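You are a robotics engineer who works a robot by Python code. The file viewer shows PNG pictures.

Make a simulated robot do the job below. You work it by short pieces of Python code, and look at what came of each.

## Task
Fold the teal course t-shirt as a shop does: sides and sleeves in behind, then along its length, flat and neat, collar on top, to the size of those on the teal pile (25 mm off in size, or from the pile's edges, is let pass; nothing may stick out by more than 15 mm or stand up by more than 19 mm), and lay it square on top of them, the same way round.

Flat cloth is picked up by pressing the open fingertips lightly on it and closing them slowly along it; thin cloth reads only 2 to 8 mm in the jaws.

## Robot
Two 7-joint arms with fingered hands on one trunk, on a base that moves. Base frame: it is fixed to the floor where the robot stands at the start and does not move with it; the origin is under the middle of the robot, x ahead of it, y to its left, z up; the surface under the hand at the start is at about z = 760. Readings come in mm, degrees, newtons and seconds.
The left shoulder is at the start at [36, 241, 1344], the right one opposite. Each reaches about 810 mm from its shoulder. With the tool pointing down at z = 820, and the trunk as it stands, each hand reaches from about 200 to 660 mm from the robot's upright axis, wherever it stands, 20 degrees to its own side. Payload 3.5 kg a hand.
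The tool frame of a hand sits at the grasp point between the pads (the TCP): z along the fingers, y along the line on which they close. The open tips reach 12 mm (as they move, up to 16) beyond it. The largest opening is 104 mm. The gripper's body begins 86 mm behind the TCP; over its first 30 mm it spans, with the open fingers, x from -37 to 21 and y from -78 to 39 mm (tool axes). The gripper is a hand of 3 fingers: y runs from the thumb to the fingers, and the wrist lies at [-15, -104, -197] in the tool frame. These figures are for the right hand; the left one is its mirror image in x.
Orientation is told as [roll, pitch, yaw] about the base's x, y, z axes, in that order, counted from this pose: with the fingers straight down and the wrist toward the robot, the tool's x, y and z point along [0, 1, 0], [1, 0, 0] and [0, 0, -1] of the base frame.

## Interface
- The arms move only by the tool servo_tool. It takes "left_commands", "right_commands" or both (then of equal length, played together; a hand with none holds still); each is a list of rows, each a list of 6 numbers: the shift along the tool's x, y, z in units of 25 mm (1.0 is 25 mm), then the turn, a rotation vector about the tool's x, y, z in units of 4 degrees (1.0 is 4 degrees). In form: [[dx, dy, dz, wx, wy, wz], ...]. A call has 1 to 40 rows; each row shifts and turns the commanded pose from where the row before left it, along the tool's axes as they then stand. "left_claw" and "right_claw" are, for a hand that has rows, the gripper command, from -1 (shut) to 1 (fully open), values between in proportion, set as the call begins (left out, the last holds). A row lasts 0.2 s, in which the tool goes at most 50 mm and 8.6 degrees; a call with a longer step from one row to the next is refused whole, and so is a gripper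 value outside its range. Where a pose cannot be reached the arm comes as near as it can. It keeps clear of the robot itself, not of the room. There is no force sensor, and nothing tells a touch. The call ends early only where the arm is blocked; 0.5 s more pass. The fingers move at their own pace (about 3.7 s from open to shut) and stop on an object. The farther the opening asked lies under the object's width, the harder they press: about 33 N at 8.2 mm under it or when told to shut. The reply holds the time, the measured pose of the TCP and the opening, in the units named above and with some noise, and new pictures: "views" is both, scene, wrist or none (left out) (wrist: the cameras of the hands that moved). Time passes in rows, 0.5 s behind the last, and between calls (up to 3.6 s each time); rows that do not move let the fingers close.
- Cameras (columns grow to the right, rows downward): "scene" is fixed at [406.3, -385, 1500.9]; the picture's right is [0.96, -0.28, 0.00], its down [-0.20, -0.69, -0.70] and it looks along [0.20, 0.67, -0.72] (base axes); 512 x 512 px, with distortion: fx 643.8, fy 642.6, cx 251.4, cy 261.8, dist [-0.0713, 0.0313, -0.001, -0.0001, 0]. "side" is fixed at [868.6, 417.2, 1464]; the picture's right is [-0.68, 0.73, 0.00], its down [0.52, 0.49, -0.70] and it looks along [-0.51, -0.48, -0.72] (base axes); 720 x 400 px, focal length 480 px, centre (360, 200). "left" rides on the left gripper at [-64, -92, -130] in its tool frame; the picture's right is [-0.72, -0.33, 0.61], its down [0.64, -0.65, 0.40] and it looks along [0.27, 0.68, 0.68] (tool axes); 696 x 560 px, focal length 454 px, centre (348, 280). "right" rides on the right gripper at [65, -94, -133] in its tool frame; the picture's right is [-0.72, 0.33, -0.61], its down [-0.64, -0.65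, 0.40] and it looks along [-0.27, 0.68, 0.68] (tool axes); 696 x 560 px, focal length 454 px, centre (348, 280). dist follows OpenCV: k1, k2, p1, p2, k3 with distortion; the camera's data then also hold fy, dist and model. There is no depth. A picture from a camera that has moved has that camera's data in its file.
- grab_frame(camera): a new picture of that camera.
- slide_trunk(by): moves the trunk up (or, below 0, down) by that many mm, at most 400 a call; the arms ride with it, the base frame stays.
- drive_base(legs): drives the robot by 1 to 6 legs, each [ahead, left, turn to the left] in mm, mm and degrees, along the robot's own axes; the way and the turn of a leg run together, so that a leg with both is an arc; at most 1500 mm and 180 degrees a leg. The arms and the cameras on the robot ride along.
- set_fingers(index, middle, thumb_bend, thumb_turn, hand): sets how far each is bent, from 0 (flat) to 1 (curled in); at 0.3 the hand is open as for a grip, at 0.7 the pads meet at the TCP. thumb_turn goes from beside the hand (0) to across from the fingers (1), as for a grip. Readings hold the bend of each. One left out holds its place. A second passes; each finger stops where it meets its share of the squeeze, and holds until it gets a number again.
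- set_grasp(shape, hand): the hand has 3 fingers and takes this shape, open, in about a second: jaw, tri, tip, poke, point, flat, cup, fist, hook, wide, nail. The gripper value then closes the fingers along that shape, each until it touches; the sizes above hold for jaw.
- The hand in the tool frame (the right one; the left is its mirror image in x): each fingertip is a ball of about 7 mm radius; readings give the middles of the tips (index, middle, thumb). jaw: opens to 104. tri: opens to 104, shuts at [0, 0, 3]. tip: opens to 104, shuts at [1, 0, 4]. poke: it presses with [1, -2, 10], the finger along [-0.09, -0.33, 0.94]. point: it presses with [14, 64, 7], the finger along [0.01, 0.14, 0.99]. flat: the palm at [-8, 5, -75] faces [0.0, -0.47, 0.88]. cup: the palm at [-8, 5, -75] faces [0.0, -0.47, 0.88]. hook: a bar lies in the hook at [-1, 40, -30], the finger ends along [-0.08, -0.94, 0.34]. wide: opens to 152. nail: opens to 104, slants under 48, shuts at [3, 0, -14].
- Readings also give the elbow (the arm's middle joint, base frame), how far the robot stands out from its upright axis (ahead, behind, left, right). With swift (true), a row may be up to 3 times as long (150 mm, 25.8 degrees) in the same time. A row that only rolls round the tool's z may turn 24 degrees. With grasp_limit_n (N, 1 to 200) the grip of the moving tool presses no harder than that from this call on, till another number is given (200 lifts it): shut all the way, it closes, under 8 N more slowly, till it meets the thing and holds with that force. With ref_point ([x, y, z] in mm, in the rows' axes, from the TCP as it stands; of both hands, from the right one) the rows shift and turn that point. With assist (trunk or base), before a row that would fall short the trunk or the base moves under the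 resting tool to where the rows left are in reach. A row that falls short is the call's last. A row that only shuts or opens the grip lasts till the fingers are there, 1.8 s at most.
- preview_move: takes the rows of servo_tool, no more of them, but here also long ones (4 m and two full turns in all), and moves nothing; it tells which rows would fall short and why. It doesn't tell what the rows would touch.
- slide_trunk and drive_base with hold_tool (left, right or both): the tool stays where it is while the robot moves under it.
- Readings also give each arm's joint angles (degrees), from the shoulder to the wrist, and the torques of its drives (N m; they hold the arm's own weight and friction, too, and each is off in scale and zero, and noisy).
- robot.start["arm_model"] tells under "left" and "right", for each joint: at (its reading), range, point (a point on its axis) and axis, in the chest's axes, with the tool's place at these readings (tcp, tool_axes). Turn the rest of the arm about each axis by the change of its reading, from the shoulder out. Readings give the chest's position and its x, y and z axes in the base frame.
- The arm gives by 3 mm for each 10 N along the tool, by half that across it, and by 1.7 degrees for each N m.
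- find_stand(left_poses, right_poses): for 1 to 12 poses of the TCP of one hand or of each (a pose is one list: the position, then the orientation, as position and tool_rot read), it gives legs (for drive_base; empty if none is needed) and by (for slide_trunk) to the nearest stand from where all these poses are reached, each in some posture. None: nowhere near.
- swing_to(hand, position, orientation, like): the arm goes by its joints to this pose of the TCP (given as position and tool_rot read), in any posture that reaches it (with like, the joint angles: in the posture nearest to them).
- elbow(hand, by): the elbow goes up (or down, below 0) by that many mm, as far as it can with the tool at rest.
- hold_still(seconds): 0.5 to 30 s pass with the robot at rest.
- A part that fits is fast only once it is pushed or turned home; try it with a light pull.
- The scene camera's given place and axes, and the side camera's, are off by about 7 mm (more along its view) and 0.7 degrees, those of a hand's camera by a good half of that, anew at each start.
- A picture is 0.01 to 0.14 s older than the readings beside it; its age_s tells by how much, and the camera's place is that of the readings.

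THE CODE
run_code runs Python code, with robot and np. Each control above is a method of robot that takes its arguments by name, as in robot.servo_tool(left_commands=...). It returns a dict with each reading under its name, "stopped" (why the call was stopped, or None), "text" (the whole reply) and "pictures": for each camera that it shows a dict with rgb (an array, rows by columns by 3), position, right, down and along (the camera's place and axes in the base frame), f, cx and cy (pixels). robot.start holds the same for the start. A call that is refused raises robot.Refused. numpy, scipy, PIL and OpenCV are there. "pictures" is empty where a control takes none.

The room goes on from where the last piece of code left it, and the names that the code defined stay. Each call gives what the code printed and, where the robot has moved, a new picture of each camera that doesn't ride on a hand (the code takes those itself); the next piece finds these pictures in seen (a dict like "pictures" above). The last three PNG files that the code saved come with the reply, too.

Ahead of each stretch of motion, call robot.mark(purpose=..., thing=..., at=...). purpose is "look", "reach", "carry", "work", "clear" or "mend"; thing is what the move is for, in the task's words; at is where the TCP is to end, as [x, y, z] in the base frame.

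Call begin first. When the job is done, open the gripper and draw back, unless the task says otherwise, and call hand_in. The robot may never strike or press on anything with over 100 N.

Request:
begin()

```text
The code runs in /workdir/runs/start0.
time_s: 0.0
left_position: [394.4, 220.9, 1070.5]
left_tool_rot: [0.0, 0.0, 0.1]
left_finger_gap: 103.7
left_shape: jaw
left_bend: [0.3, 0.3, 0.3, 0.97]
left_fingertips: [[-5.8, 58.0, 2.2], [10.2, 59.0, 3.5], [0.0, -58.9, 2.1]]
left_joint angles: [14.4, 21.9, -12.5, 137.3, 14.3, -106.7, 25.4]
left_joint torques: [6.7, 2.17, 1.91, 3.56, -0.24, 0.59, 0.01]
left_elbow: [121.0, 347.0, 1074.0]
right_position: [396.3, -101.8, 1082.9]
right_tool_rot: [0.0, 0.1, 0.1]
right_finger_gap: 103.6
right_shape: jaw
right_bend: [0.3, 0.3, 0.3, 0.97]
right_fingertips: [[6.8, 58.1, 2.6], [-11.2, 59.3, 4.5], [0.0, -59.1, 2.4]]
right_joint angles: [21.1, 1.6, -29.7, 131.4, -8.4, -114.4, 25.3]
right_joint torques: [5.51, -2.47, 1.2, 4.26, -0.26, 0.47, 0.03]
right_elbow: [155.0, -235.0, 1066.0]
trunk travel left (down, up): [-439.0, 315.0]
robot x, y, heading: [0.0, -1.1, -0.0]
stands out: [470.0, 240.0, 410.0, 300.0]
chest position: [15.6, 0.0, 1345.1]
chest axes: [[0.9991, 0.0, -0.0433], [0.0, 1.0, 0.0], [0.0433, 0.0, 0.9991]]
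at 0 s; pictures: scene, side
```

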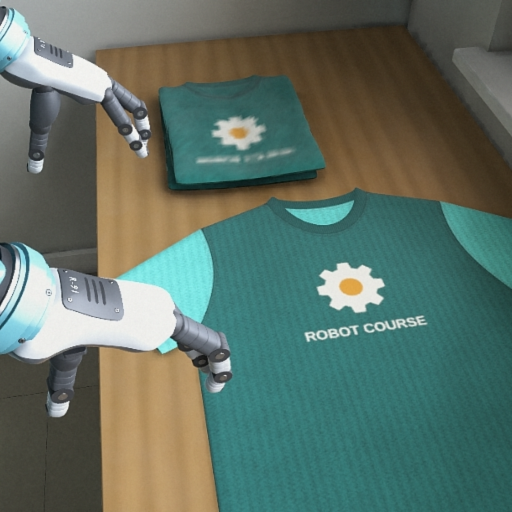

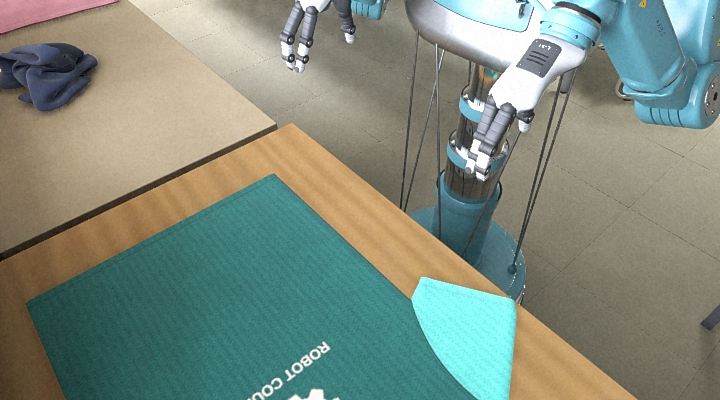

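```python
import numpy as np, cv2, json
from PIL import Image
print(robot.start.keys())
for k,v in robot.start['pictures'].items():
    print(k,{a:(b if a!='rgb' else b.shape) for a,b in v.items()})
print(json.dumps(robot.start['arm_model'],default=lambda o:np.array(o).tolist()))
P={}
for c in ['left','right','scene','side']:
    r=robot.grab_frame(camera=c)
    print(r.keys() if c=='left' else '')
    P[c]=r['pictures'][c]
    print(c,{a:(b if a!='rgb' else b.shape) for a,b in P[c].items()})
Image.fromarray(P['left']['rgb']).save('l.png')
Image.fromarray(P['right']['rgb']).save('r.png')
Image.fromarray(P['scene']['rgb']).resize((1024,1024),Image.LANCZOS).save('s.png')
```

```text
dict_keys(['stopped', 'text', 'time_s', 'left_position', 'left_tool_rot', 'left_finger_gap', 'left_shape', 'left_bend', 'left_fingertips', 'left_joint angles', 'left_joint torques', 'left_elbow', 'right_position', 'right_tool_rot', 'right_finger_gap', 'right_shape', 'right_bend', 'right_fingertips', 'right_joint angles', 'right_joint torques', 'right_elbow', 'trunk travel left (down, up)', 'robot x, y, heading', 'stands out', 'chest position', 'chest axes', 'pictures', 'arm_model'])
scene {'position': array([ 406.3, -385. , 1500.9]), 'right': array([ 0.959 , -0.2834,  0.    ]), 'down': array([-0.203 , -0.6867, -0.698 ]), 'along': array([ 0.1978,  0.6694, -0.7161]), 'f': 643.8, 'cx': 251.4, 'cy': 261.8, 'fy': 642.6, 'dist': array([-0.0713,  0.0313, -0.001 , -0.0001,  0.    ]), 'model': 'radial', 'age_s': 0.113, 'rgb': (512, 512, 3)}
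right {'position': array([ 302.4,  -37.3, 1215.6]), 'right': array([ 0.3275, -0.72  ,  0.6119]), 'down': array([-0.6522, -0.6408, -0.405 ]), 'along': array([ 0.6837, -0.2664, -0.6794]), 'f': 454.0, 'cx': 348.0, 'cy': 280.0, 'age_s': 0.019, 'rgb': (560, 696, 3)}
left {'position': array([ 302.9,  156.4, 1201.2]), 'right': array([-0.325 , -0.7188, -0.6146]), 'down': array([-0.653 ,  0.6407, -0.4039]), 'along': array([ 0.6841,  0.2701, -0.6776]), 'f': 454.0, 'cx': 348.0, 'cy': 280.0, 'age_s': 0.041, 'rgb': (560, 696, 3)}
side {'position': array([ 868.6,  417.2, 1464. ]), 'right': array([-0.6828,  0.7306,  0.    ]), 'down': array([ 0.5247,  0.4903, -0.6959]), 'along': array([-0.5084, -0.4752, -0.7181]), 'f': 480.0, 'cx': 360.0, 'cy': 200.0, 'age_s': 0.102, 'rgb': (400, 720, 3)}
{"left": {"at": [14.4, 21.87, -12.53, 137.27, 14.31, -106.69, 25.38], "range": [[-66.0, 170.0], [-23.0, 147.0], [-147.0, 147.0], [2.0, 144.0], [-164.0, 164.0], [-115.0, 115.0], [-172.0, 172.0]], "point": [[20.0, 173.5, 0.0], [20.0, 240.5, 0.0], [40.9, 274.2, -81.3], [117.4, 347.1, -266.4], [185.5, 313.5, -211.6], [277.4, 235.9, -65.5], [312.4, 235.9, -107.9]], "axis": [[0.0, -1.0, 0.0], [0.9686, 0.0, 0.2488], [-0.2309, -0.3725, 0.8989], [-0.1197, -0.9059, -0.4061], [-0.4856, 0.4102, -0.772], [-0.33, -0.9038, -0.2727], [-0.636, -0.0006, 0.7717]], "slides": [false, false, false, false, false, false, false], "tcp": [390.4, 220.9, -258.0], "tool_axes": [[-0.0009, 1.0, 0.0001], [0.9991, 0.0009, 0.0435], [0.0435, 0.0001, -0.9991]]}, "right": {"at": [21.07, 1.57, -29.72, 131.4, -8.35, -114.36, 25.34], "range": [[-66.0, 170.0], [-23.0, 147.0], [-147.0, 147.0], [2.0, 144.0], [-164.0, 164.0], [-115.0, 115.0], [-172.0, 172.0]], "point": [[20.0, -173.5, 0.0], [20.0, -240.5, 0.0], [52.5, -243.0, -84.4], [151.8, -234.5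, -272.7], [208.3, -191.0, -212.2], [279.1, -117.2, -52.9], [314.0, -117.1, -95.3]], "axis": [[0.0, -1.0, 0.0], [-0.9332, 0.0, -0.3595], [0.3593, -0.0273, -0.9328], [0.4542, -0.8681, 0.2004], [0.3739, 0.3899, 0.8416], [0.3319, -0.9035, 0.2711], [0.6348, 0.0013, -0.7727]], "slides": [false, false, false, false, false, false, false], "tcp": [391.7, -101.8, -245.5], "tool_axes": [[-0.0014, 1.0, 0.0006], [0.9991, 0.0013, 0.042], [0.042, 0.0006, -0.9991]]}}
dict_keys(['stopped', 'text', 'taken', 'pictures'])
left {'position': array([ 302.9,  156.4, 1201.2]), 'right': array([-0.325 , -0.7188, -0.6146]), 'down': array([-0.653 ,  0.6407, -0.4039]), 'along': array([ 0.6841,  0.2701, -0.6776]), 'f': 454.0, 'cx': 348.0, 'cy': 280.0, 'age_s': 0.041, 'rgb': (560, 696, 3)}

right {'position': array([ 302.4,  -37.3, 1215.6]), 'right': array([ 0.3275, -0.72  ,  0.6119]), 'down': array([-0.6522, -0.6408, -0.405 ]), 'along': array([ 0.6837, -0.2664, -0.6794]), 'f': 454.0, 'cx': 348.0, 'cy': 280.0, 'age_s': 0.019, 'rgb': (560, 696, 3)}

scene {'position': array([ 406.3, -385. , 1500.9]), 'right': array([ 0.959 , -0.2834,  0.    ]), 'down': array([-0.203 , -0.6867, -0.698 ]), 'along': array([ 0.1978,  0.6694, -0.7161]), 'f': 643.8, 'cx': 251.4, 'cy': 261.8, 'fy': 642.6, 'dist': array([-0.0713,  0.0313, -0.001 , -0.0001,  0.    ]), 'model': 'radial', 'age_s': 0.113, 'rgb': (512, 512, 3)}

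side {'position': array([ 868.6,  417.2, 1464. ]), 'right': array([-0.6828,  0.7306,  0.    ]), 'down': array([ 0.5247,  0.4903, -0.6959]), 'along': array([-0.5084, -0.4752, -0.7181]), 'f': 480.0, 'cx': 360.0, 'cy': 200.0, 'age_s': 0.102, 'rgb': (400, 720, 3)}
at 0 s; pictures: l.png, r.png, s.png
```

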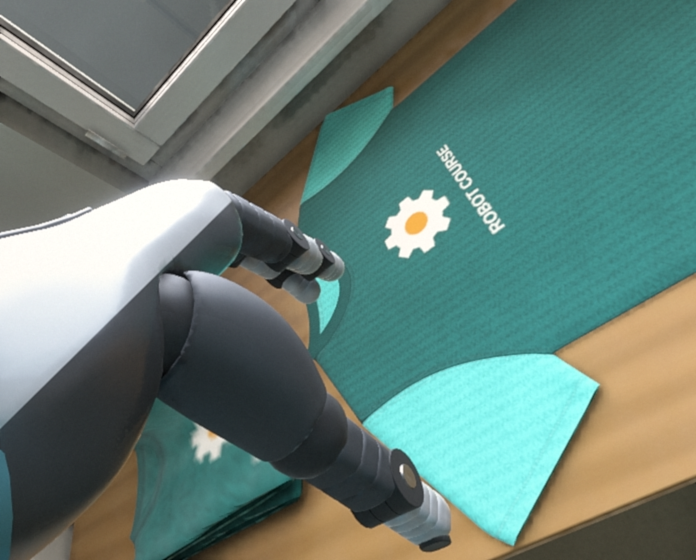

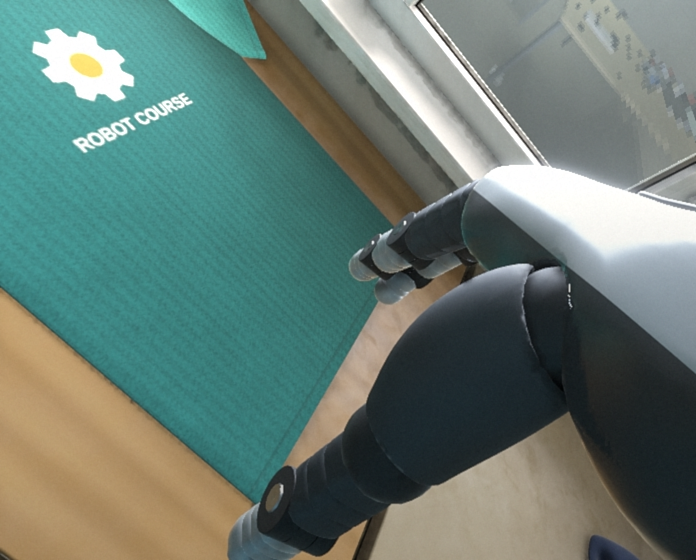

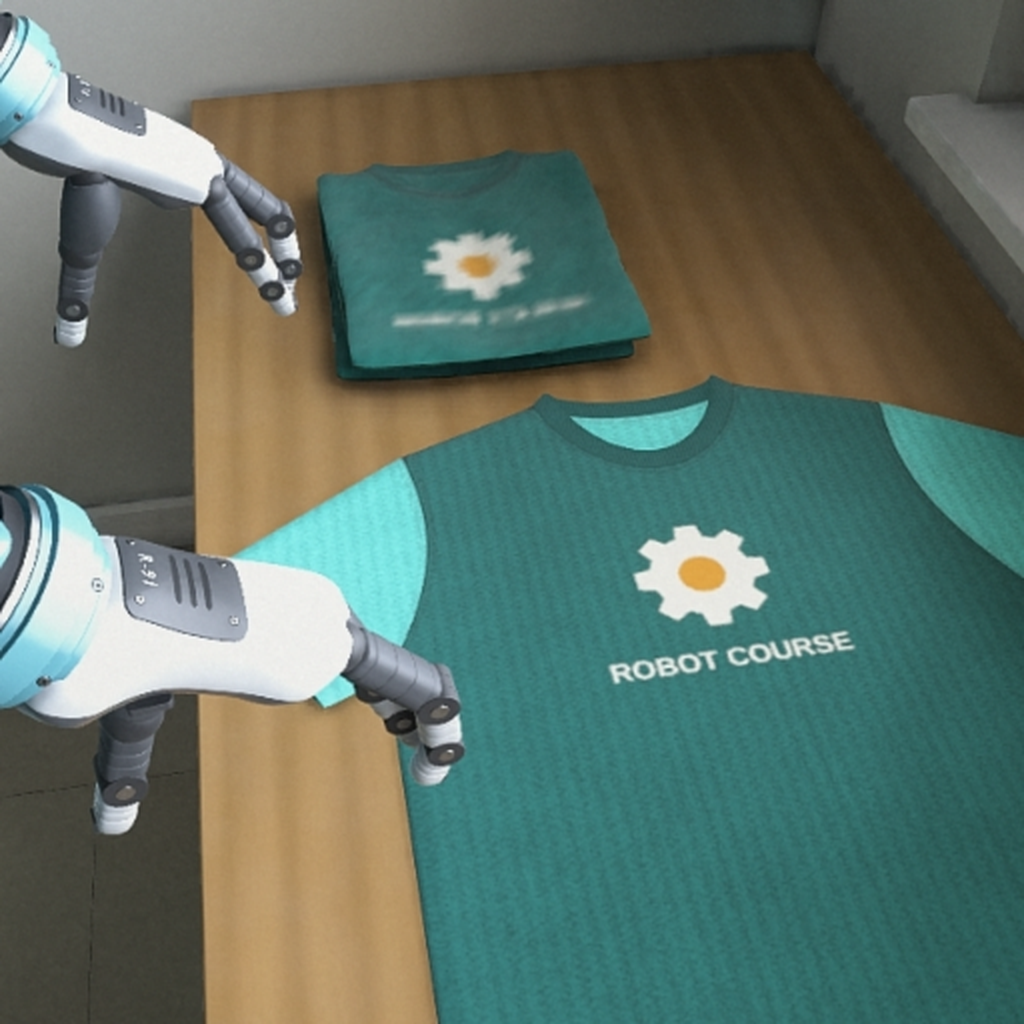

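```python
def proj(c,X):
    X=np.asarray(X,float); d=X-c['position']
    x=d@c['right']; y=d@c['down']; z=d@c['along']
    u=x/z; v=y/z
    if 'dist' in c:
        k1,k2,p1,p2,k3=c['dist']; r2=u*u+v*v; g=1+k1*r2+k2*r2*r2+k3*r2**3
        u,v=u*g+2*p1*u*v+p2*(r2+2*u*u), v*g+p1*(r2+2*v*v)+2*p2*u*v
    U=np.stack([c['f']*u+c['cx'],c.get('fy',c['f'])*v+c['cy']],-1)
    U[z<=1]=-1e4
    return U
def ray(c,px):
    u=(px[0]-c['cx'])/c['f']; v=(px[1]-c['cy'])/c.get('fy',c['f'])
    if 'dist' in c:
        u,v=cv2.undistortPoints(np.array([[[u,v]]],float),np.eye(3),np.array(c['dist'],float))[0,0]
    d=u*c['right']+v*c['down']+c['along']; return d/np.linalg.norm(d)
def onz(c,px,z=760):
    d=ray(c,px); return c['position']+d*(z-c['position'][2])/d[2]
def tri(obs):
    A=np.zeros((3,3));b=np.zeros(3)
    for c,px in obs:
        d=ray(c,px);M=np.eye(3)-np.outer(d,d);A+=M;b+=M@c['position']
    X=np.linalg.solve(A,b)
    return X,[np.round(proj(c,X[None])[0]-px,1) for c,px in obs]
def ortho(c,z=760,xr=(200,1250),yr=(-500,900),s=0.8,grid=100):
    # up = +x, left = +y
    W=int((yr[1]-yr[0])*s);H=int((xr[1]-xr[0])*s)
    ys=yr[1]-np.arange(W)/s; xs=xr[1]-np.arange(H)/s
    X=np.stack([np.repeat(xs[:,None],W,1),np.repeat(ys[None],H,0),np.full((H,W),z)],-1)
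    U=proj(c,X.reshape(-1,3)).reshape(H,W,2).astype(np.float32)
    im=cv2.remap(np.ascontiguousarray(c['rgb']),U[...,0],U[...,1],cv2.INTER_CUBIC)
    if grid:
        ov=im.copy()
        for x in range(int(np.ceil(xr[0]/grid))*grid,xr[1]+1,grid):
            r=int((xr[1]-x)*s);cv2.line(ov,(0,r),(W,r),(255,255,0),1);cv2.putText(im,str(x),(2,r-2),0,0.4,(255,255,0),1);cv2.putText(ov,str(x),(2,r-2),0,0.4,(255,255,0),1)
        for y in range(int(np.ceil(yr[0]/grid))*grid,yr[1]+1,grid):
            q=int((yr[1]-y)*s);cv2.line(ov,(q,0),(q,H),(255,255,0),1);cv2.putText(im,str(y),(q+2,12),0,0.4,(255,255,0),1);cv2.putText(ov,str(y),(q+2,12),0,0.4,(255,255,0),1)
        im=cv2.addWeighted(im,0.65,ov,0.35,0)
    return im
def save(im,n): Image.fromarray(im).save(n)
P0=dict(P)
save(ortho(P['scene']),'a.png');save(ortho(P['side']),'b.png')
save(np.vstack([ortho(P['left'],s=0.7),ortho(P['right'],s=0.7)]),'c.png')
```

```text
at 0 s; pictures: a.png, b.png, c.png
```

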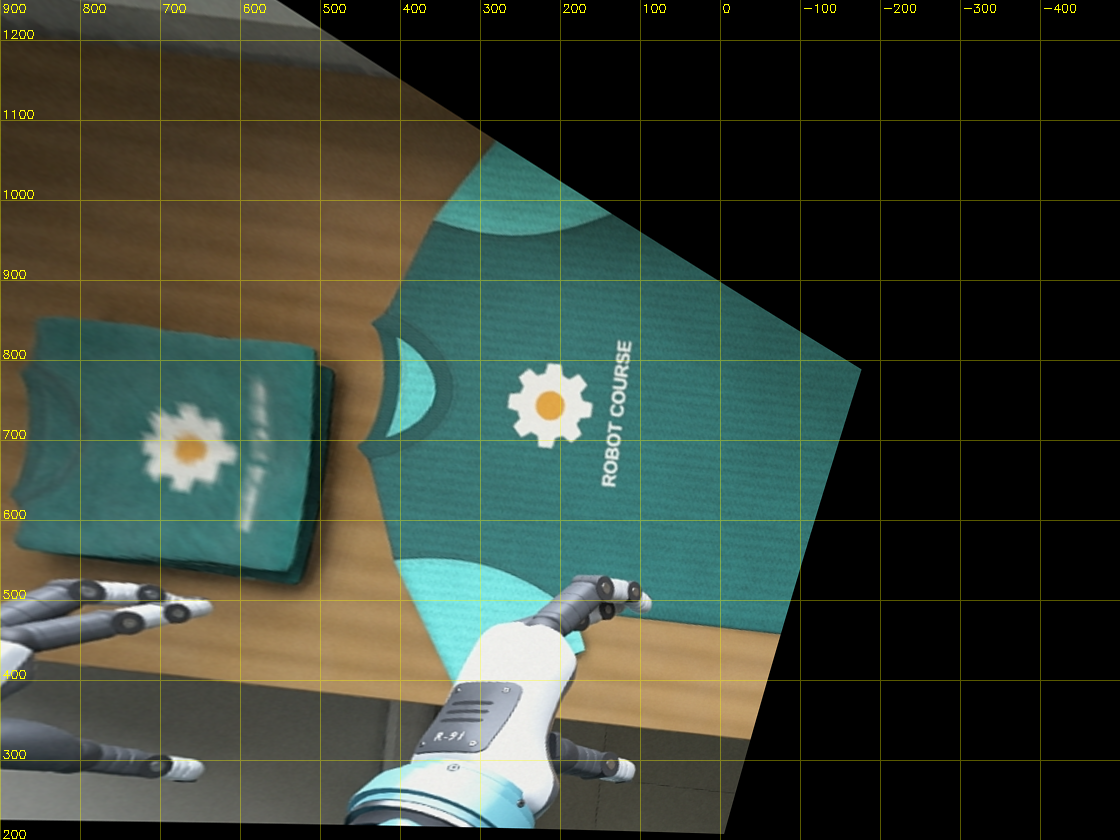

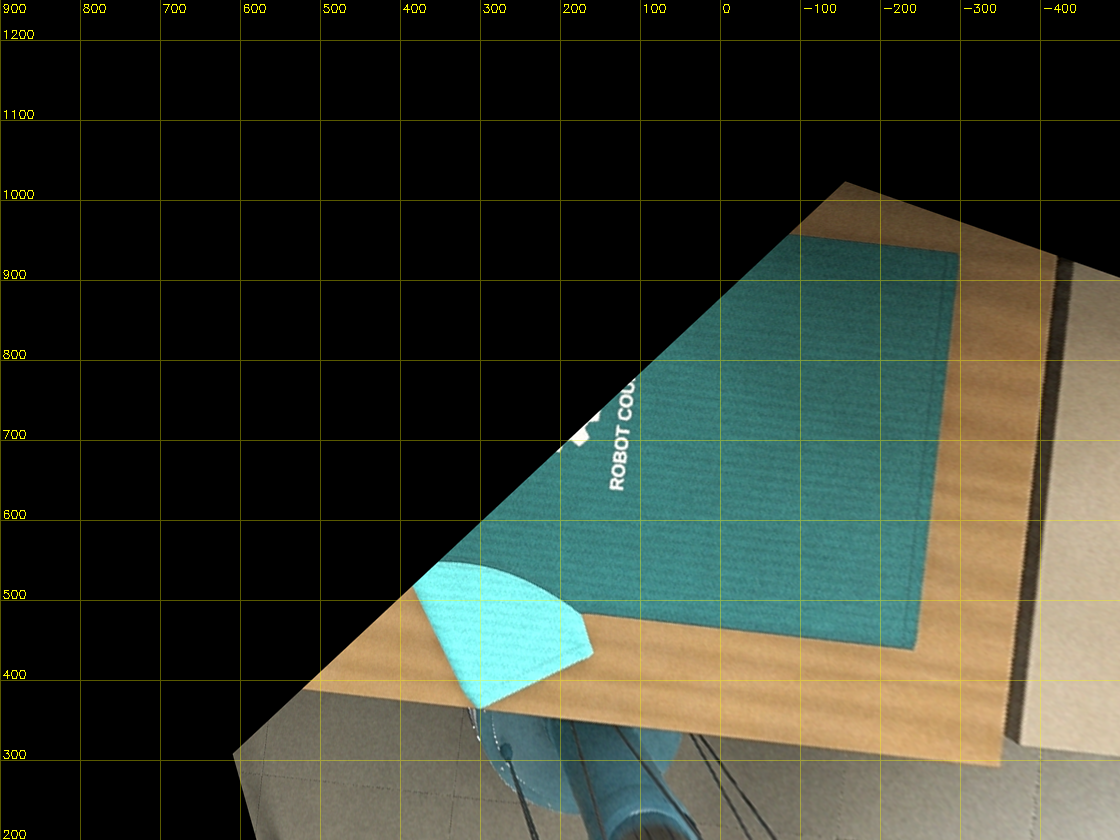

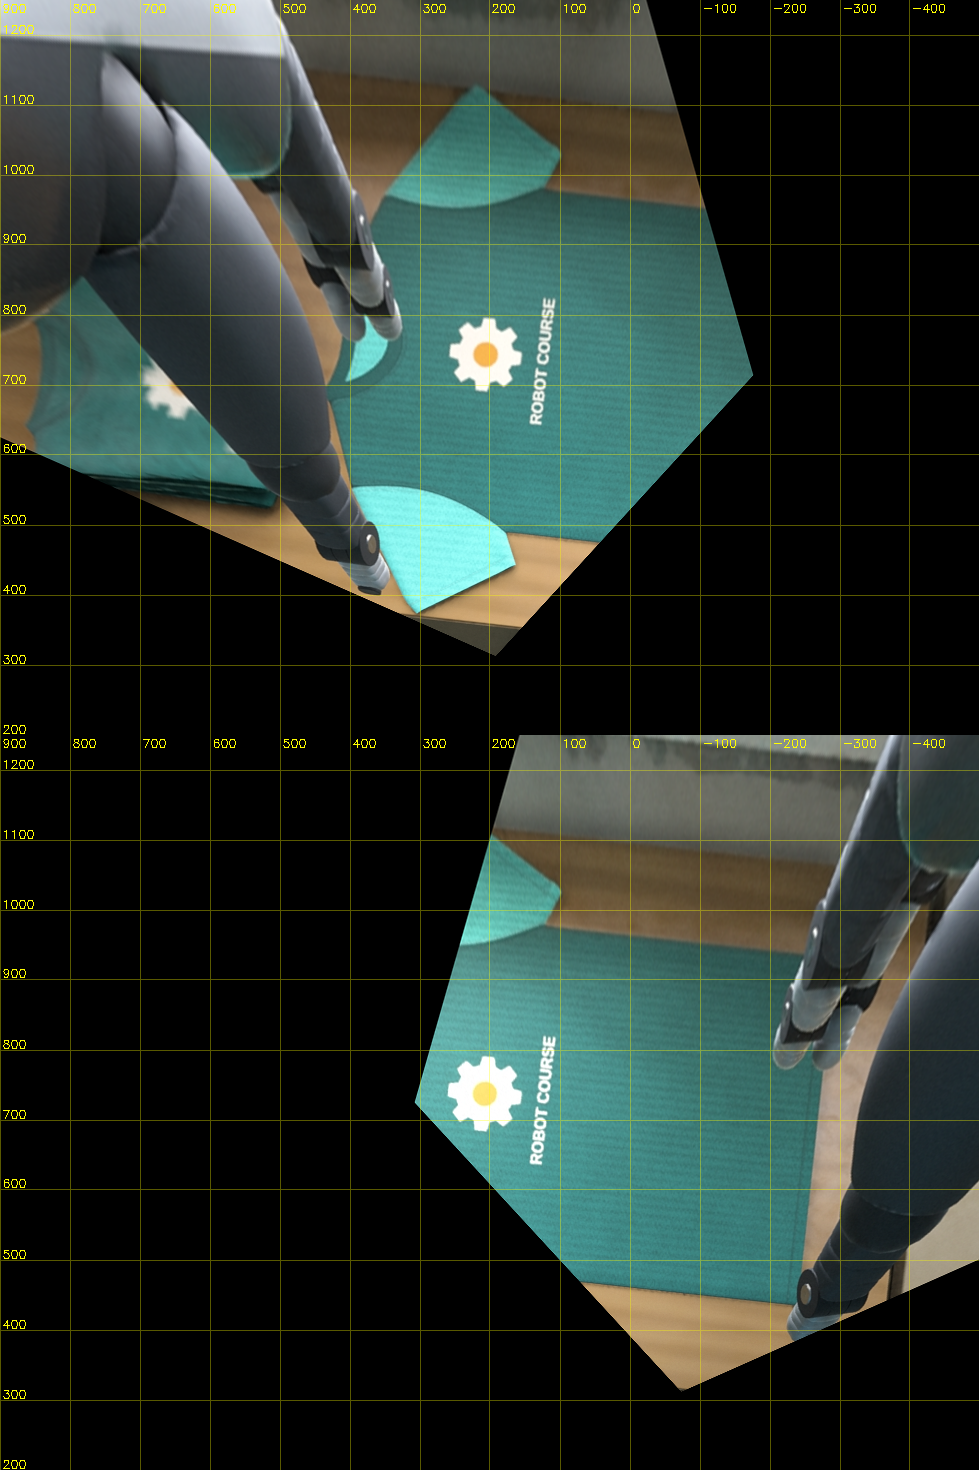

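```python
import os
print(os.cpu_count())
def avg(cam,n=6):
    fs=[robot.grab_frame(camera=cam)['pictures'][cam] for _ in range(n)]
    c=dict(fs[-1]); c['rgb']=np.mean([f['rgb'] for f in fs],0).round().astype(np.uint8); return c
for c in ['left','right','scene','side']: P0[c]=avg(c)
def crop(c,x0,y0,x1,y1,k=4,gain=1.0,step=20):
    im=c['rgb'][y0:y1,x0:x1].astype(float)
    im=np.clip(255*(im/255*gain)**0.8,0,255).astype(np.uint8)
    im=cv2.resize(im,None,fx=k,fy=k,interpolation=cv2.INTER_CUBIC)
    for x in range((x0//step+1)*step,x1,step):
        q=int((x-x0+.5)*k);cv2.line(im,(q,0),(q,8),(255,255,0),1);cv2.putText(im,str(x),(q-10,20),0,0.4,(255,255,0),1)
    for y in range((y0//step+1)*step,y1,step):
        q=int((y-y0+.5)*k);cv2.line(im,(0,q),(8,q),(255,255,0),1);cv2.putText(im,str(y),(10,q+4),0,0.4,(255,255,0),1)
    return im
save(crop(P0['scene'],140,60,380,240,5,1.4),'a.png')
save(crop(P0['left'],110,380,330,560,5,1.4),'b.png')
```

```text
2
at 0 s; pictures: a.png, b.png
```

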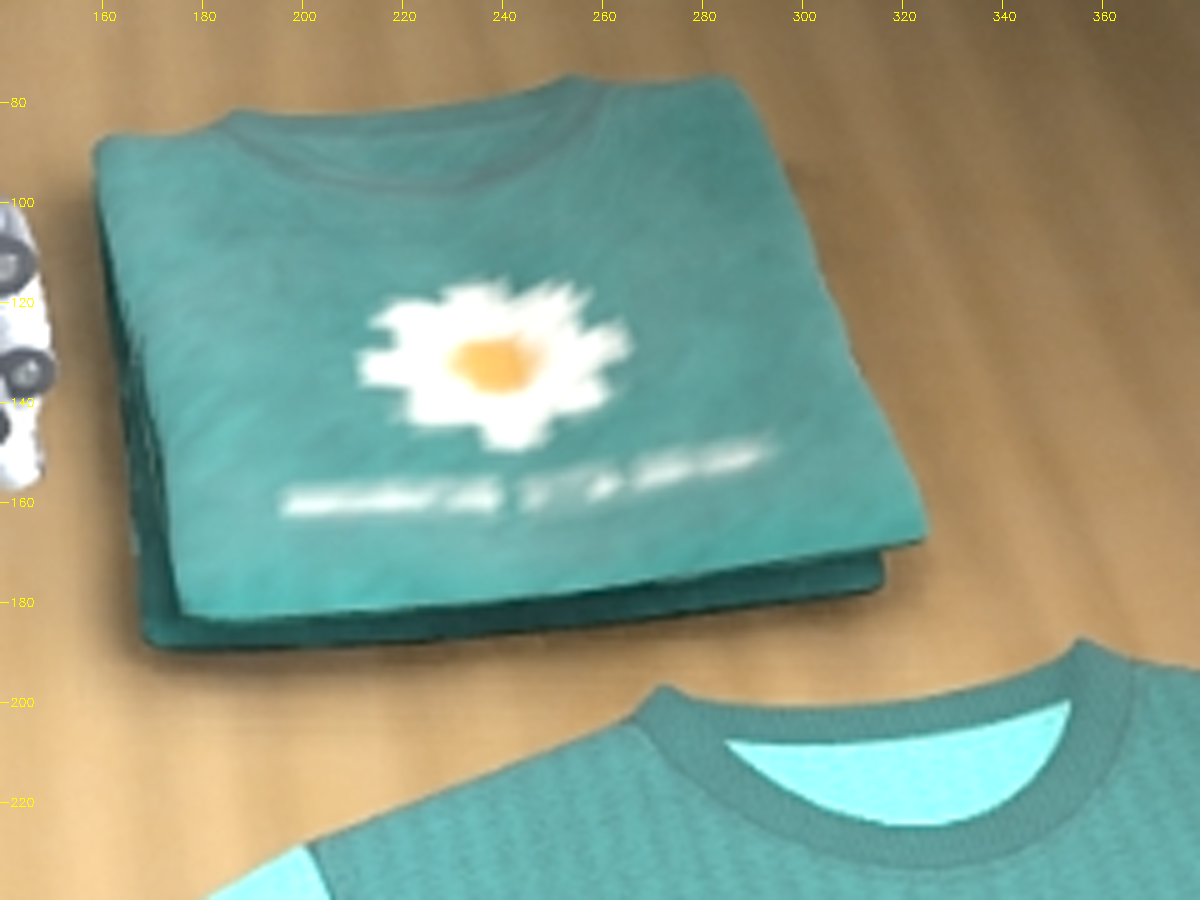

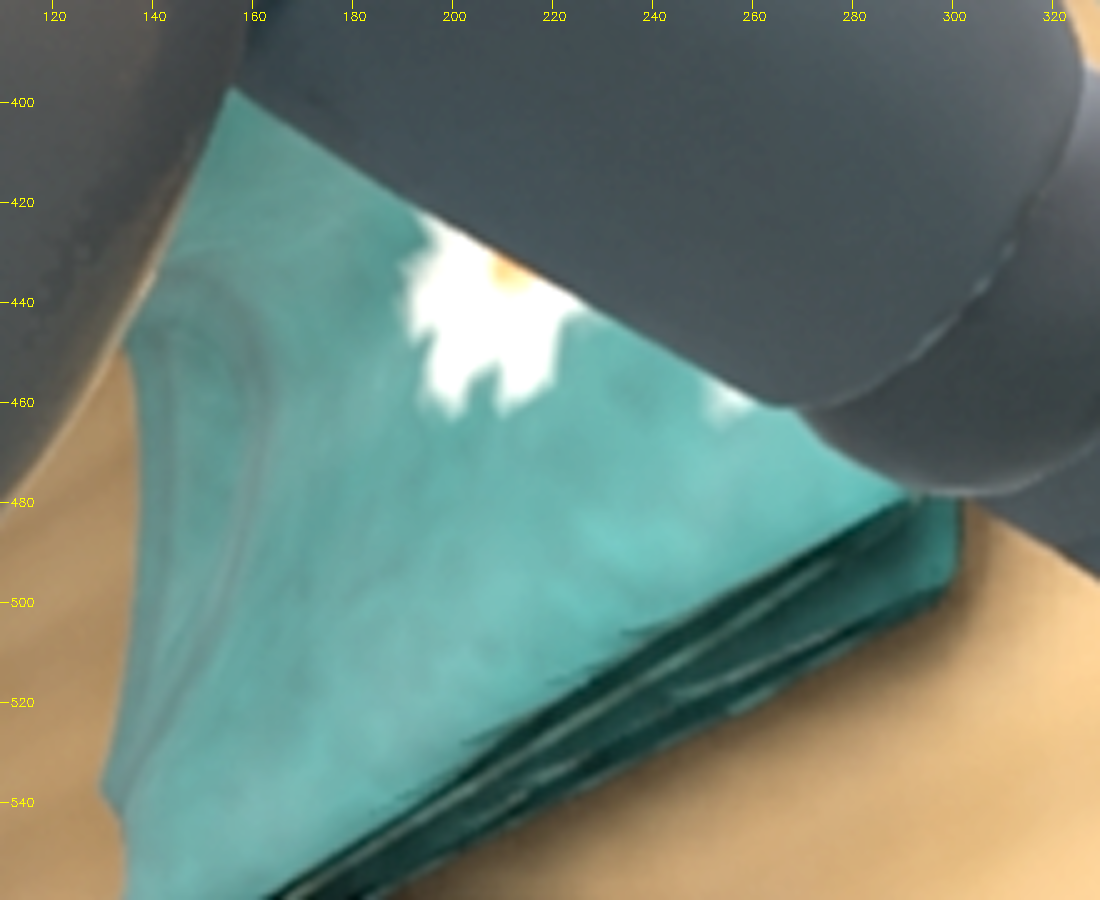

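```python
# rough world guesses -> zoomed patches in each camera
G={'gear':(742,208),'hemN':(438,-240),'hemF':(935,-295),'slvNtip':(370,305),'slvNlow':(436,163),'pitN':(486,176),'shN':(551,402),'shF':(972,352),'pitF':(981,121),'slvFlow':(1030,100),'slvFtip':(1125,220),'colN':(692,447),'colF':(845,430),'inN':(704,412),'inF':(828,400),'R':(640,128),'E':(822,112)}
def patches(c,G,r=14,k=8):
    out=[]
    for n,p in G.items():
        u=proj(c,np.array([[p[0],p[1],p[2] if len(p)>2 else 762.]]))[0]
        H,W=c['rgb'].shape[:2]
        if not(0<=u[0]<W and 0<=u[1]<H): continue
        x,y=int(round(u[0])),int(round(u[1]))
        pad=cv2.copyMakeBorder(c['rgb'],r,r,r,r,cv2.BORDER_CONSTANT)
        im=cv2.resize(pad[y:y+2*r+1,x:x+2*r+1],None,fx=k,fy=k,interpolation=cv2.INTER_CUBIC)
        m=int((r+.5)*k)
        for d in range(-10,11,5):
            for e in range(-10,11,5): cv2.circle(im,(m+d*k,m+e*k),2 if (d or e) else 3,(255,0,0),-1 if not(d or e) else 1)
        cv2.putText(im,f'{n} {x},{y}',(3,14),0,0.5,(255,255,0),1); out.append(im)
    while len(out)%5: out.append(np.zeros_like(out[0]))
    return np.vstack([np.hstack(out[i:i+5]) for i in range(0,len(out),5)])
save(np.vstack([patches(P0['scene'],G),patches(P0['side'],G)]),'a.png')
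save(patches(P0['left'],G),'b.png');save(patches(P0['right'],G),'c.png')
```

```text
at 0 s; pictures: a.png, b.png, c.png
```

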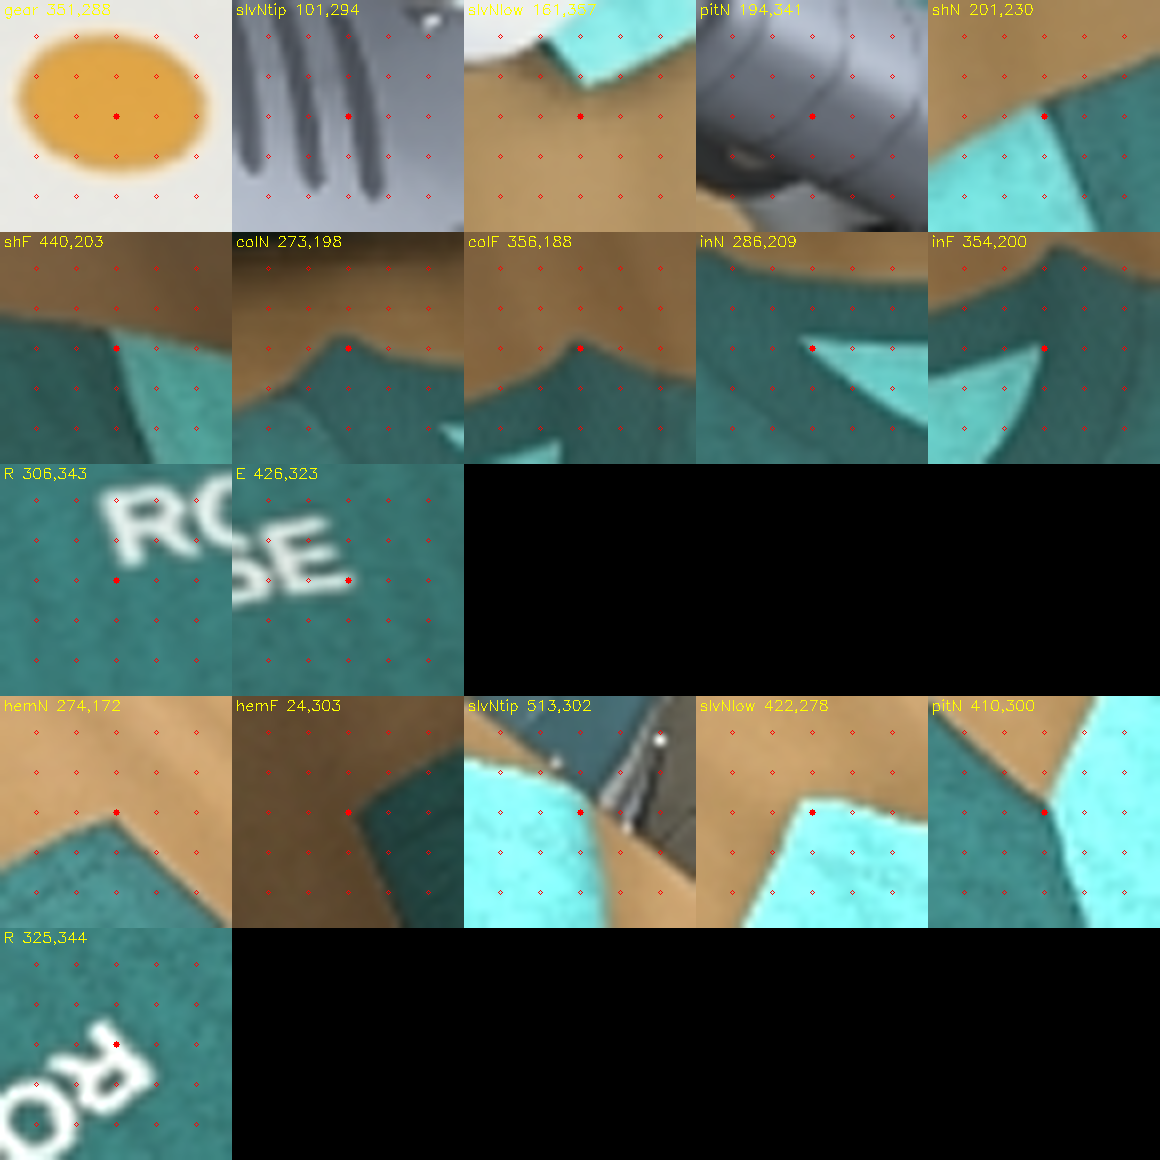

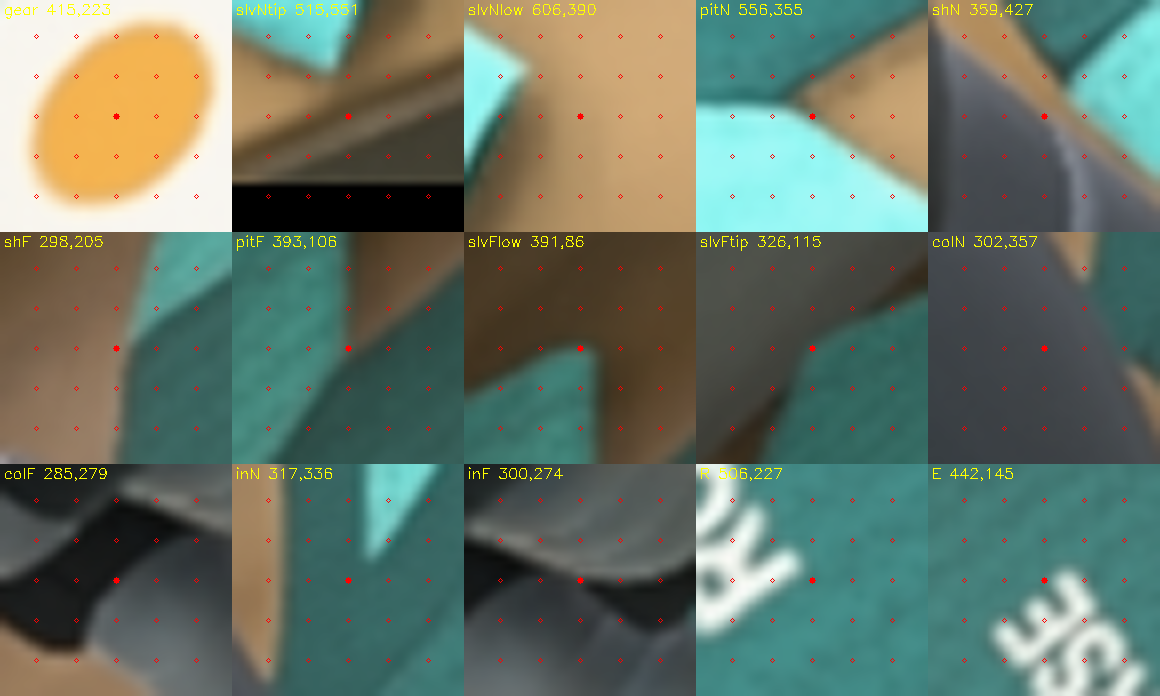

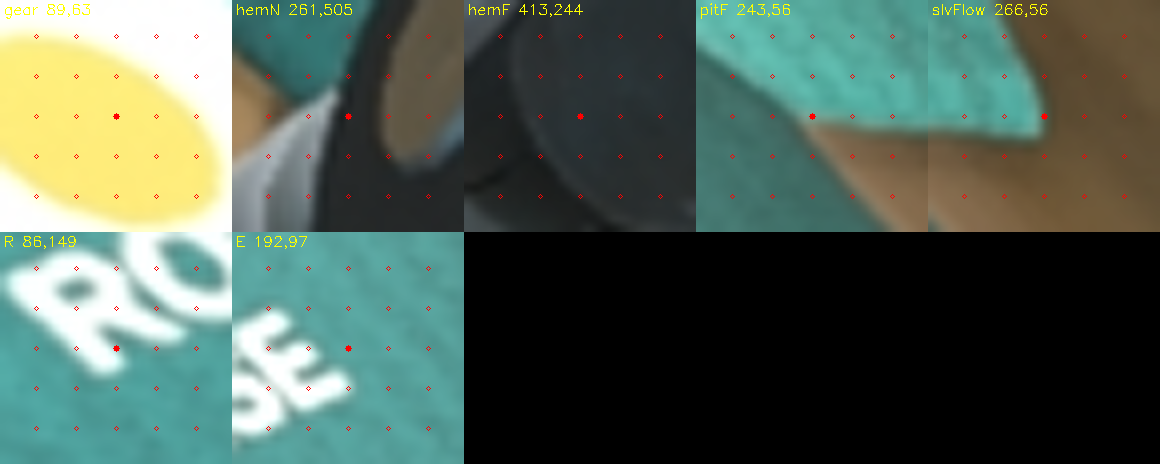

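```python
from scipy.spatial.transform import Rotation as Rot
from scipy.optimize import least_squares
OB={'scene':{'gear':(350.5,286.4),'slvNlow':(161.8,353.6),'shN':(200.2,228.2),'shF':(439.0,200.5),'inN':(284.2,207.7),'inF':(353.8,199.4),'R':(307.5,341.0),'E':(426.6,323.3),'colN':(272.2,196.2),'colF':(355.8,186.6)},
'side':{'hemN':(273.7,172.7),'hemF':(24.6,303),'slvNtip':(514,299.5),'slvNlow':(420.7,276),'pitN':(410.5,299.2),'R':(323,341.5)},
'left':{'gear':(415.6,222.8),'slvNtip':(513.3,545.8),'slvNlow':(599.7,383.8),'pitN':(553.5,353.6),'shN':(362,423.5),'shF':(299.5,204.5),'pitF':(392.5,106.7),'slvFlow':(392.7,85.8),'slvFtip':(326,114.3),'inN':(319.6,334),'R':(504,224.8),'E':(444.3,143.8)},
'right':{'gear':(86,64.6),'pitF':(241.2,56),'slvFlow':(265.8,58.6),'R':(84.8,152),'E':(192.5,102)}}
def adj(c,p):
    c=dict(c);R=Rot.from_rotvec(np.radians(p[3:6])).as_matrix()
    c['position']=c['position']+p[:3]
    for k in('right','down','along'): c[k]=R@c[k]
    return c
names=list(G);cams=list(OB)
def res(x):
    r=[];X=x[24:-1].reshape(-1,3)
    for i,cn in enumerate(cams):
        p=x[6*i:6*i+6];c=adj(P0[cn],p);s=1 if cn in('scene','side') else .55
        r+=list(p[:3]/(5*s))+list(p[3:]/(.45*s))
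        for n,u in OB[cn].items(): r+=list((proj(c,X[names.index(n)][None])[0]-u)/0.7)
    for n,q in zip(names,X): r.append((q[2]-x[-1])/(1.0 if n in('gear','R','E') else 3))
    r.append((x[-1]-764)/6)
    return np.array(r)
x0=np.r_[np.zeros(24),np.array([[*G[n],762] for n in names]).ravel(),762]
s=least_squares(res,x0);print(s.cost,s.x[-1]);print(s.x[:24].reshape(4,6).round(2))
X0={n:q for n,q in zip(names,s.x[24:-1].reshape(-1,3))}
for n in X0: print(n,X0[n].round(1))
CAL={cn:s.x[6*i:6*i+6] for i,cn in enumerate(cams)}
save(crop(P0['left'],470,330,630,560,4,1.0),'a.png')
save(crop(P0['left'],270,230,390,380,6,1.3),'b.png')
save(crop(P0['right'],150,290,400,520,4,1.0),'c.png')
```

```text
6.7655889916618275 759.2945748307291
[[ 0.86  1.08 -2.21 -0.29 -0.08 -0.03]
 [ 0.35  0.72 -3.27  0.16 -0.22  0.06]
 [-4.14 -0.48  2.95  0.02  0.01 -0.05]
 [ 3.77 -0.06 -0.3  -0.03 -0.05 -0.1 ]]
gear [743.5 207.2 759.3]
hemN [ 444.7 -233.2  759.3]
hemF [ 937.8 -290.4  759.3]
slvNtip [370.4 306.1 759.3]
slvNlow [440.3 163.  760.1]
pitN [487.5 177.3 757.1]
shN [551.2 399.  759.7]
shF [974.  351.6 759.5]
pitF [985.7 121.4 759.5]
slvFlow [1031.7   96.8  759.5]
slvFtip [1132.5  218.6  759.3]
colN [693.3 445.3 759.3]
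colF [846.6 428.7 759.3]
inN [703.5 408.5 760.3]
inF [829.2 396.7 759.3]
R [643.7 126.5 759.2]
E [823.7 106.8 759.2]
at 0 s; pictures: a.png, b.png, c.png
```

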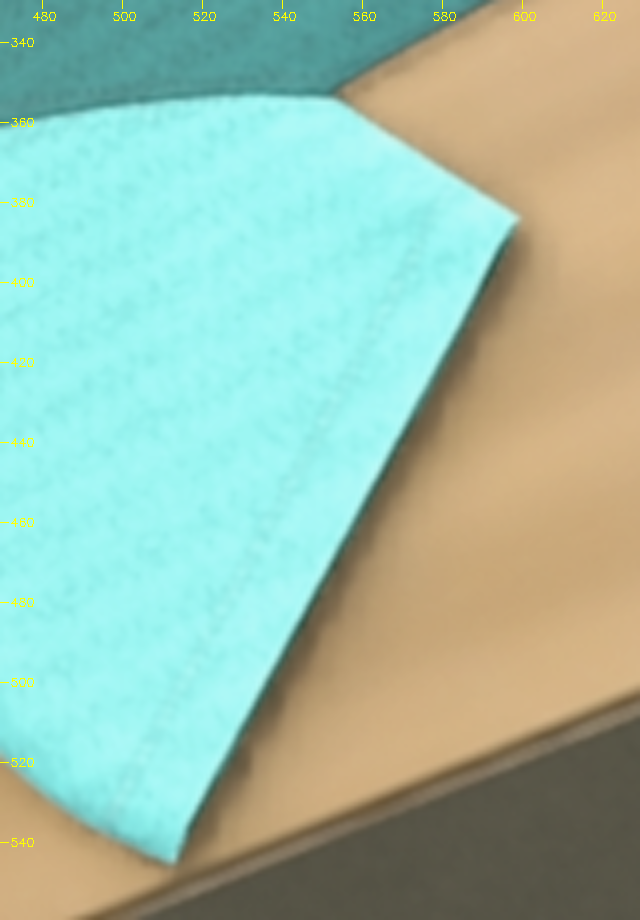

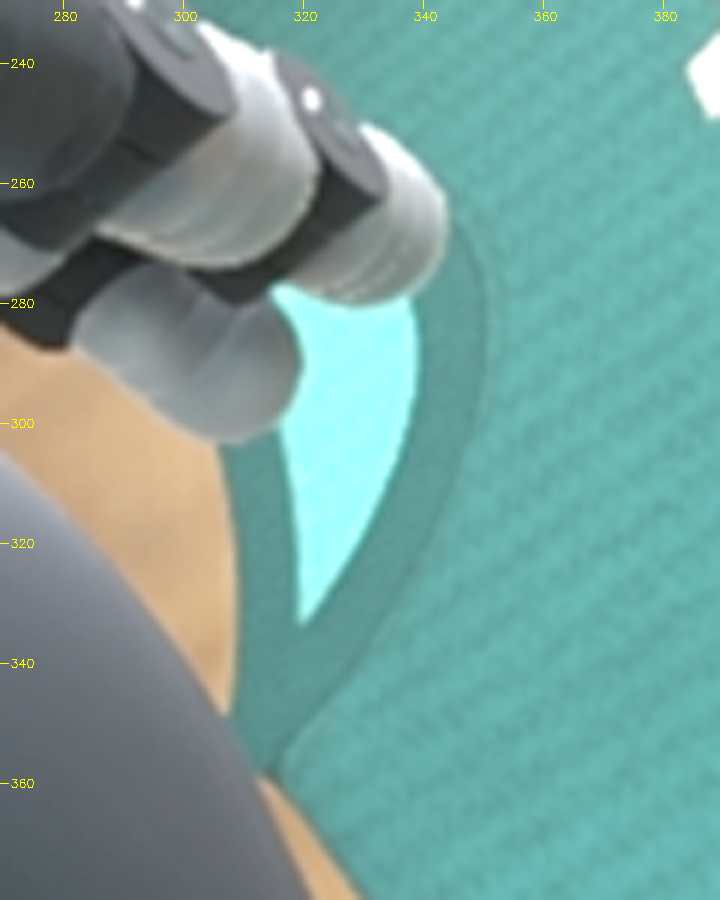

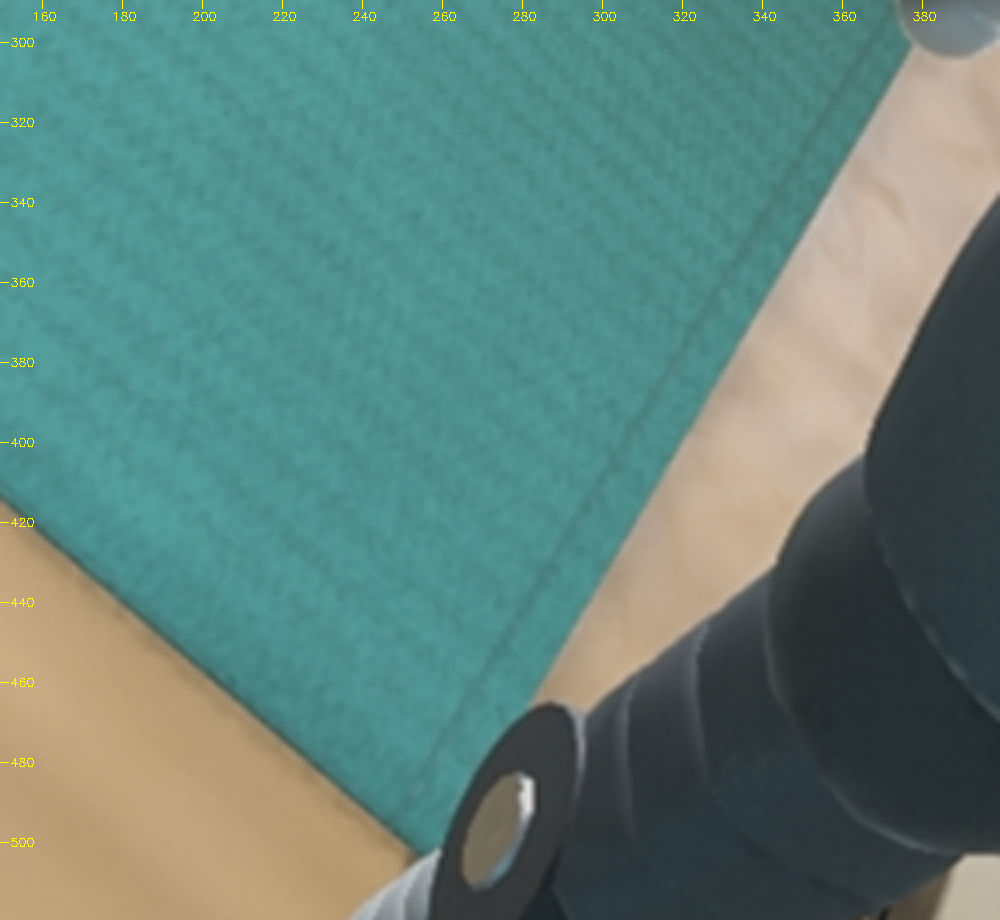

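```python
TH=np.radians(-6.4);EA=np.array([np.cos(TH),np.sin(TH),0]);EB=np.array([-np.sin(TH),np.cos(TH),0]);EZ=np.array([0,0,1.]);O=np.array([691.3,-261.8,0])
def T(X): X=np.asarray(X,float)-O; return np.stack([X@EA,X@EB,X[...,2]],-1)
def W(q): q=np.asarray(q,float); return O+q[...,0:1]*EA+q[...,1:2]*EB+q[...,2:3]*EZ
C0={k:adj(P0[k],CAL[k]) for k in P0}
for n in X0: print(n,T(X0[n]).round(1))
S,L=C0['scene'],C0['left']
for n,a,b in [('gear',(238.5,132.5),(212,430.5)),('colN',(186.5,81.5),(130,537.5)),('colF',(254.5,74.3),(134,449)),('R',(196,161),(254,464)),('lowcorner',(169,188),(299,498)),('topcorner',(176,182),(293,478))]:
    X,e=tri([(S,a),(L,b)]);print(n,T(X).round(1),e)
for z in (785,795,805):
    print(z,[T(onz(S,p,z))[:2].round() for p in [(158.5,88),(176,182),(325,167),(286,75),(186.5,81.5),(254.5,74.3),(238.5,132.5)]])
print('low',[T(onz(S,p,768))[:2].round() for p in [(168,188),(316,177)]])
print('table',[T(onz(S,p,757))[:2].round() for p in [(96,50),(102,500),(407,26)]],[T(onz(C0['side'],p,757))[:2].round() for p in [(292,123),(637,399),(0,262)]])
def orthoT(c,z=760,ar=(-450,450),br=(-150,1200),s=0.9,grid=100,gain=1.0):
    Wd=int((br[1]-br[0])*s);H=int((ar[1]-ar[0])*s)
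    bs=br[1]-np.arange(Wd)/s; as_=ar[1]-np.arange(H)/s
    X=W(np.stack([np.repeat(as_[:,None],Wd,1),np.repeat(bs[None],H,0),np.full((H,Wd),z)],-1))
    U=proj(c,X.reshape(-1,3)).reshape(H,Wd,2).astype(np.float32)
    im=cv2.remap(np.ascontiguousarray(c['rgb']),U[...,0],U[...,1],cv2.INTER_CUBIC)
    im=np.clip(im*float(gain),0,255).astype(np.uint8)
    if grid:
        ov=im.copy()
        for x in range(int(np.ceil(ar[0]/grid))*grid,ar[1]+1,grid):
            r=int((ar[1]-x)*s);cv2.line(ov,(0,r),(Wd,r),(255,255,0),1)
            for I in(im,ov):cv2.putText(I,str(x),(2,r-2),0,0.4,(255,255,0),1)
        for y in range(int(np.ceil(br[0]/grid))*grid,br[1]+1,grid):
            q=int((br[1]-y)*s);cv2.line(ov,(q,0),(q,H),(255,255,0),1)
            for I in(im,ov):cv2.putText(I,str(y),(q+2,12),0,0.4,(255,255,0),1)
        im=cv2.addWeighted(im,0.72,ov,0.28,0)
    return im
save(orthoT(S,795,(-300,100),(680,1140),2.2,50,1.4),'a.png')
print('robot axis',T([0,0,0]))
```

```text
gear [-4.000e-01  4.719e+02  7.593e+02]
hemN [-248.2    0.9  759.3]
hemF [248.2  -0.9 759.3]
slvNtip [-382.2  528.6  759.3]
slvNlow [-296.7  394.1  760.1]
pitN [-251.5  413.6  757.1]
shN [-212.8  641.   759.7]
shF [212.6 641.1 759.5]
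pitF [249.8 413.6 759.5]
slvFlow [298.3 394.3 759.5]
slvFtip [384.9 526.6 759.3]
colN [-76.9 702.9 759.3]
colF [ 77.4 703.5 759.3]
inN [-62.6 667.5 760.3]
inF [ 63.6 669.8 759.3]
R [-90.6 380.6 759.2]
E [ 90.5 381.  759.2]
gear [-107.1  885.8  775.6] [array([ 0.1, -0.8]), array([1. , 0.1])]
colN [-188.  1082.5  780.4] [array([0. , 0.2]), array([-0.3,  0. ])]
colF [ -35.9 1104.3  770.4] [array([0. , 0.2]), array([-0.3,  0. ])]
R [-200.   793.7  787.8] [array([ 0.3, -1. ]), array([1.5, 0.3])]
lowcorner [-255.2  753.7  762.2] [array([-0.,  0.]), array([-0., -0.])]
topcorner [-242.3  733.8  789.9] [array([-0. ,  0.1]), array([-0.1, -0. ])]
785 [array([-249., 1060.]), array([-242.,  740.]), array([ 26., 737.]), array([  26., 1066.]), array([-188., 1075.]), array([ -40., 1080.]), array([-110.,  870.])]
795 [array([-249., 1043.]), array([-242.,  728.]), array([ 22., 724.]), array([  22., 1049.]), array([-190., 1058.]), array([ -44., 1063.]), array([-112.,  855.])]
805 [array([-250., 1026.]), array([-243.,  715.]), array([ 18., 712.]), array([  18., 1031.]), array([-191., 1041.]), array([ -47., 1045.]), array([-114.,  841.])]
low [array([-257.,  747.]), array([ 10., 732.])]
table [array([-383., 1308.]), array([-386.,  194.]), array([ 393., 1302.])] [array([-380., -120.]), array([-383.,  748.]), array([ 259., -124.])]
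robot axis [-716.17432897  183.1099684     0.        ]
at 0 s; pictures: a.png
```

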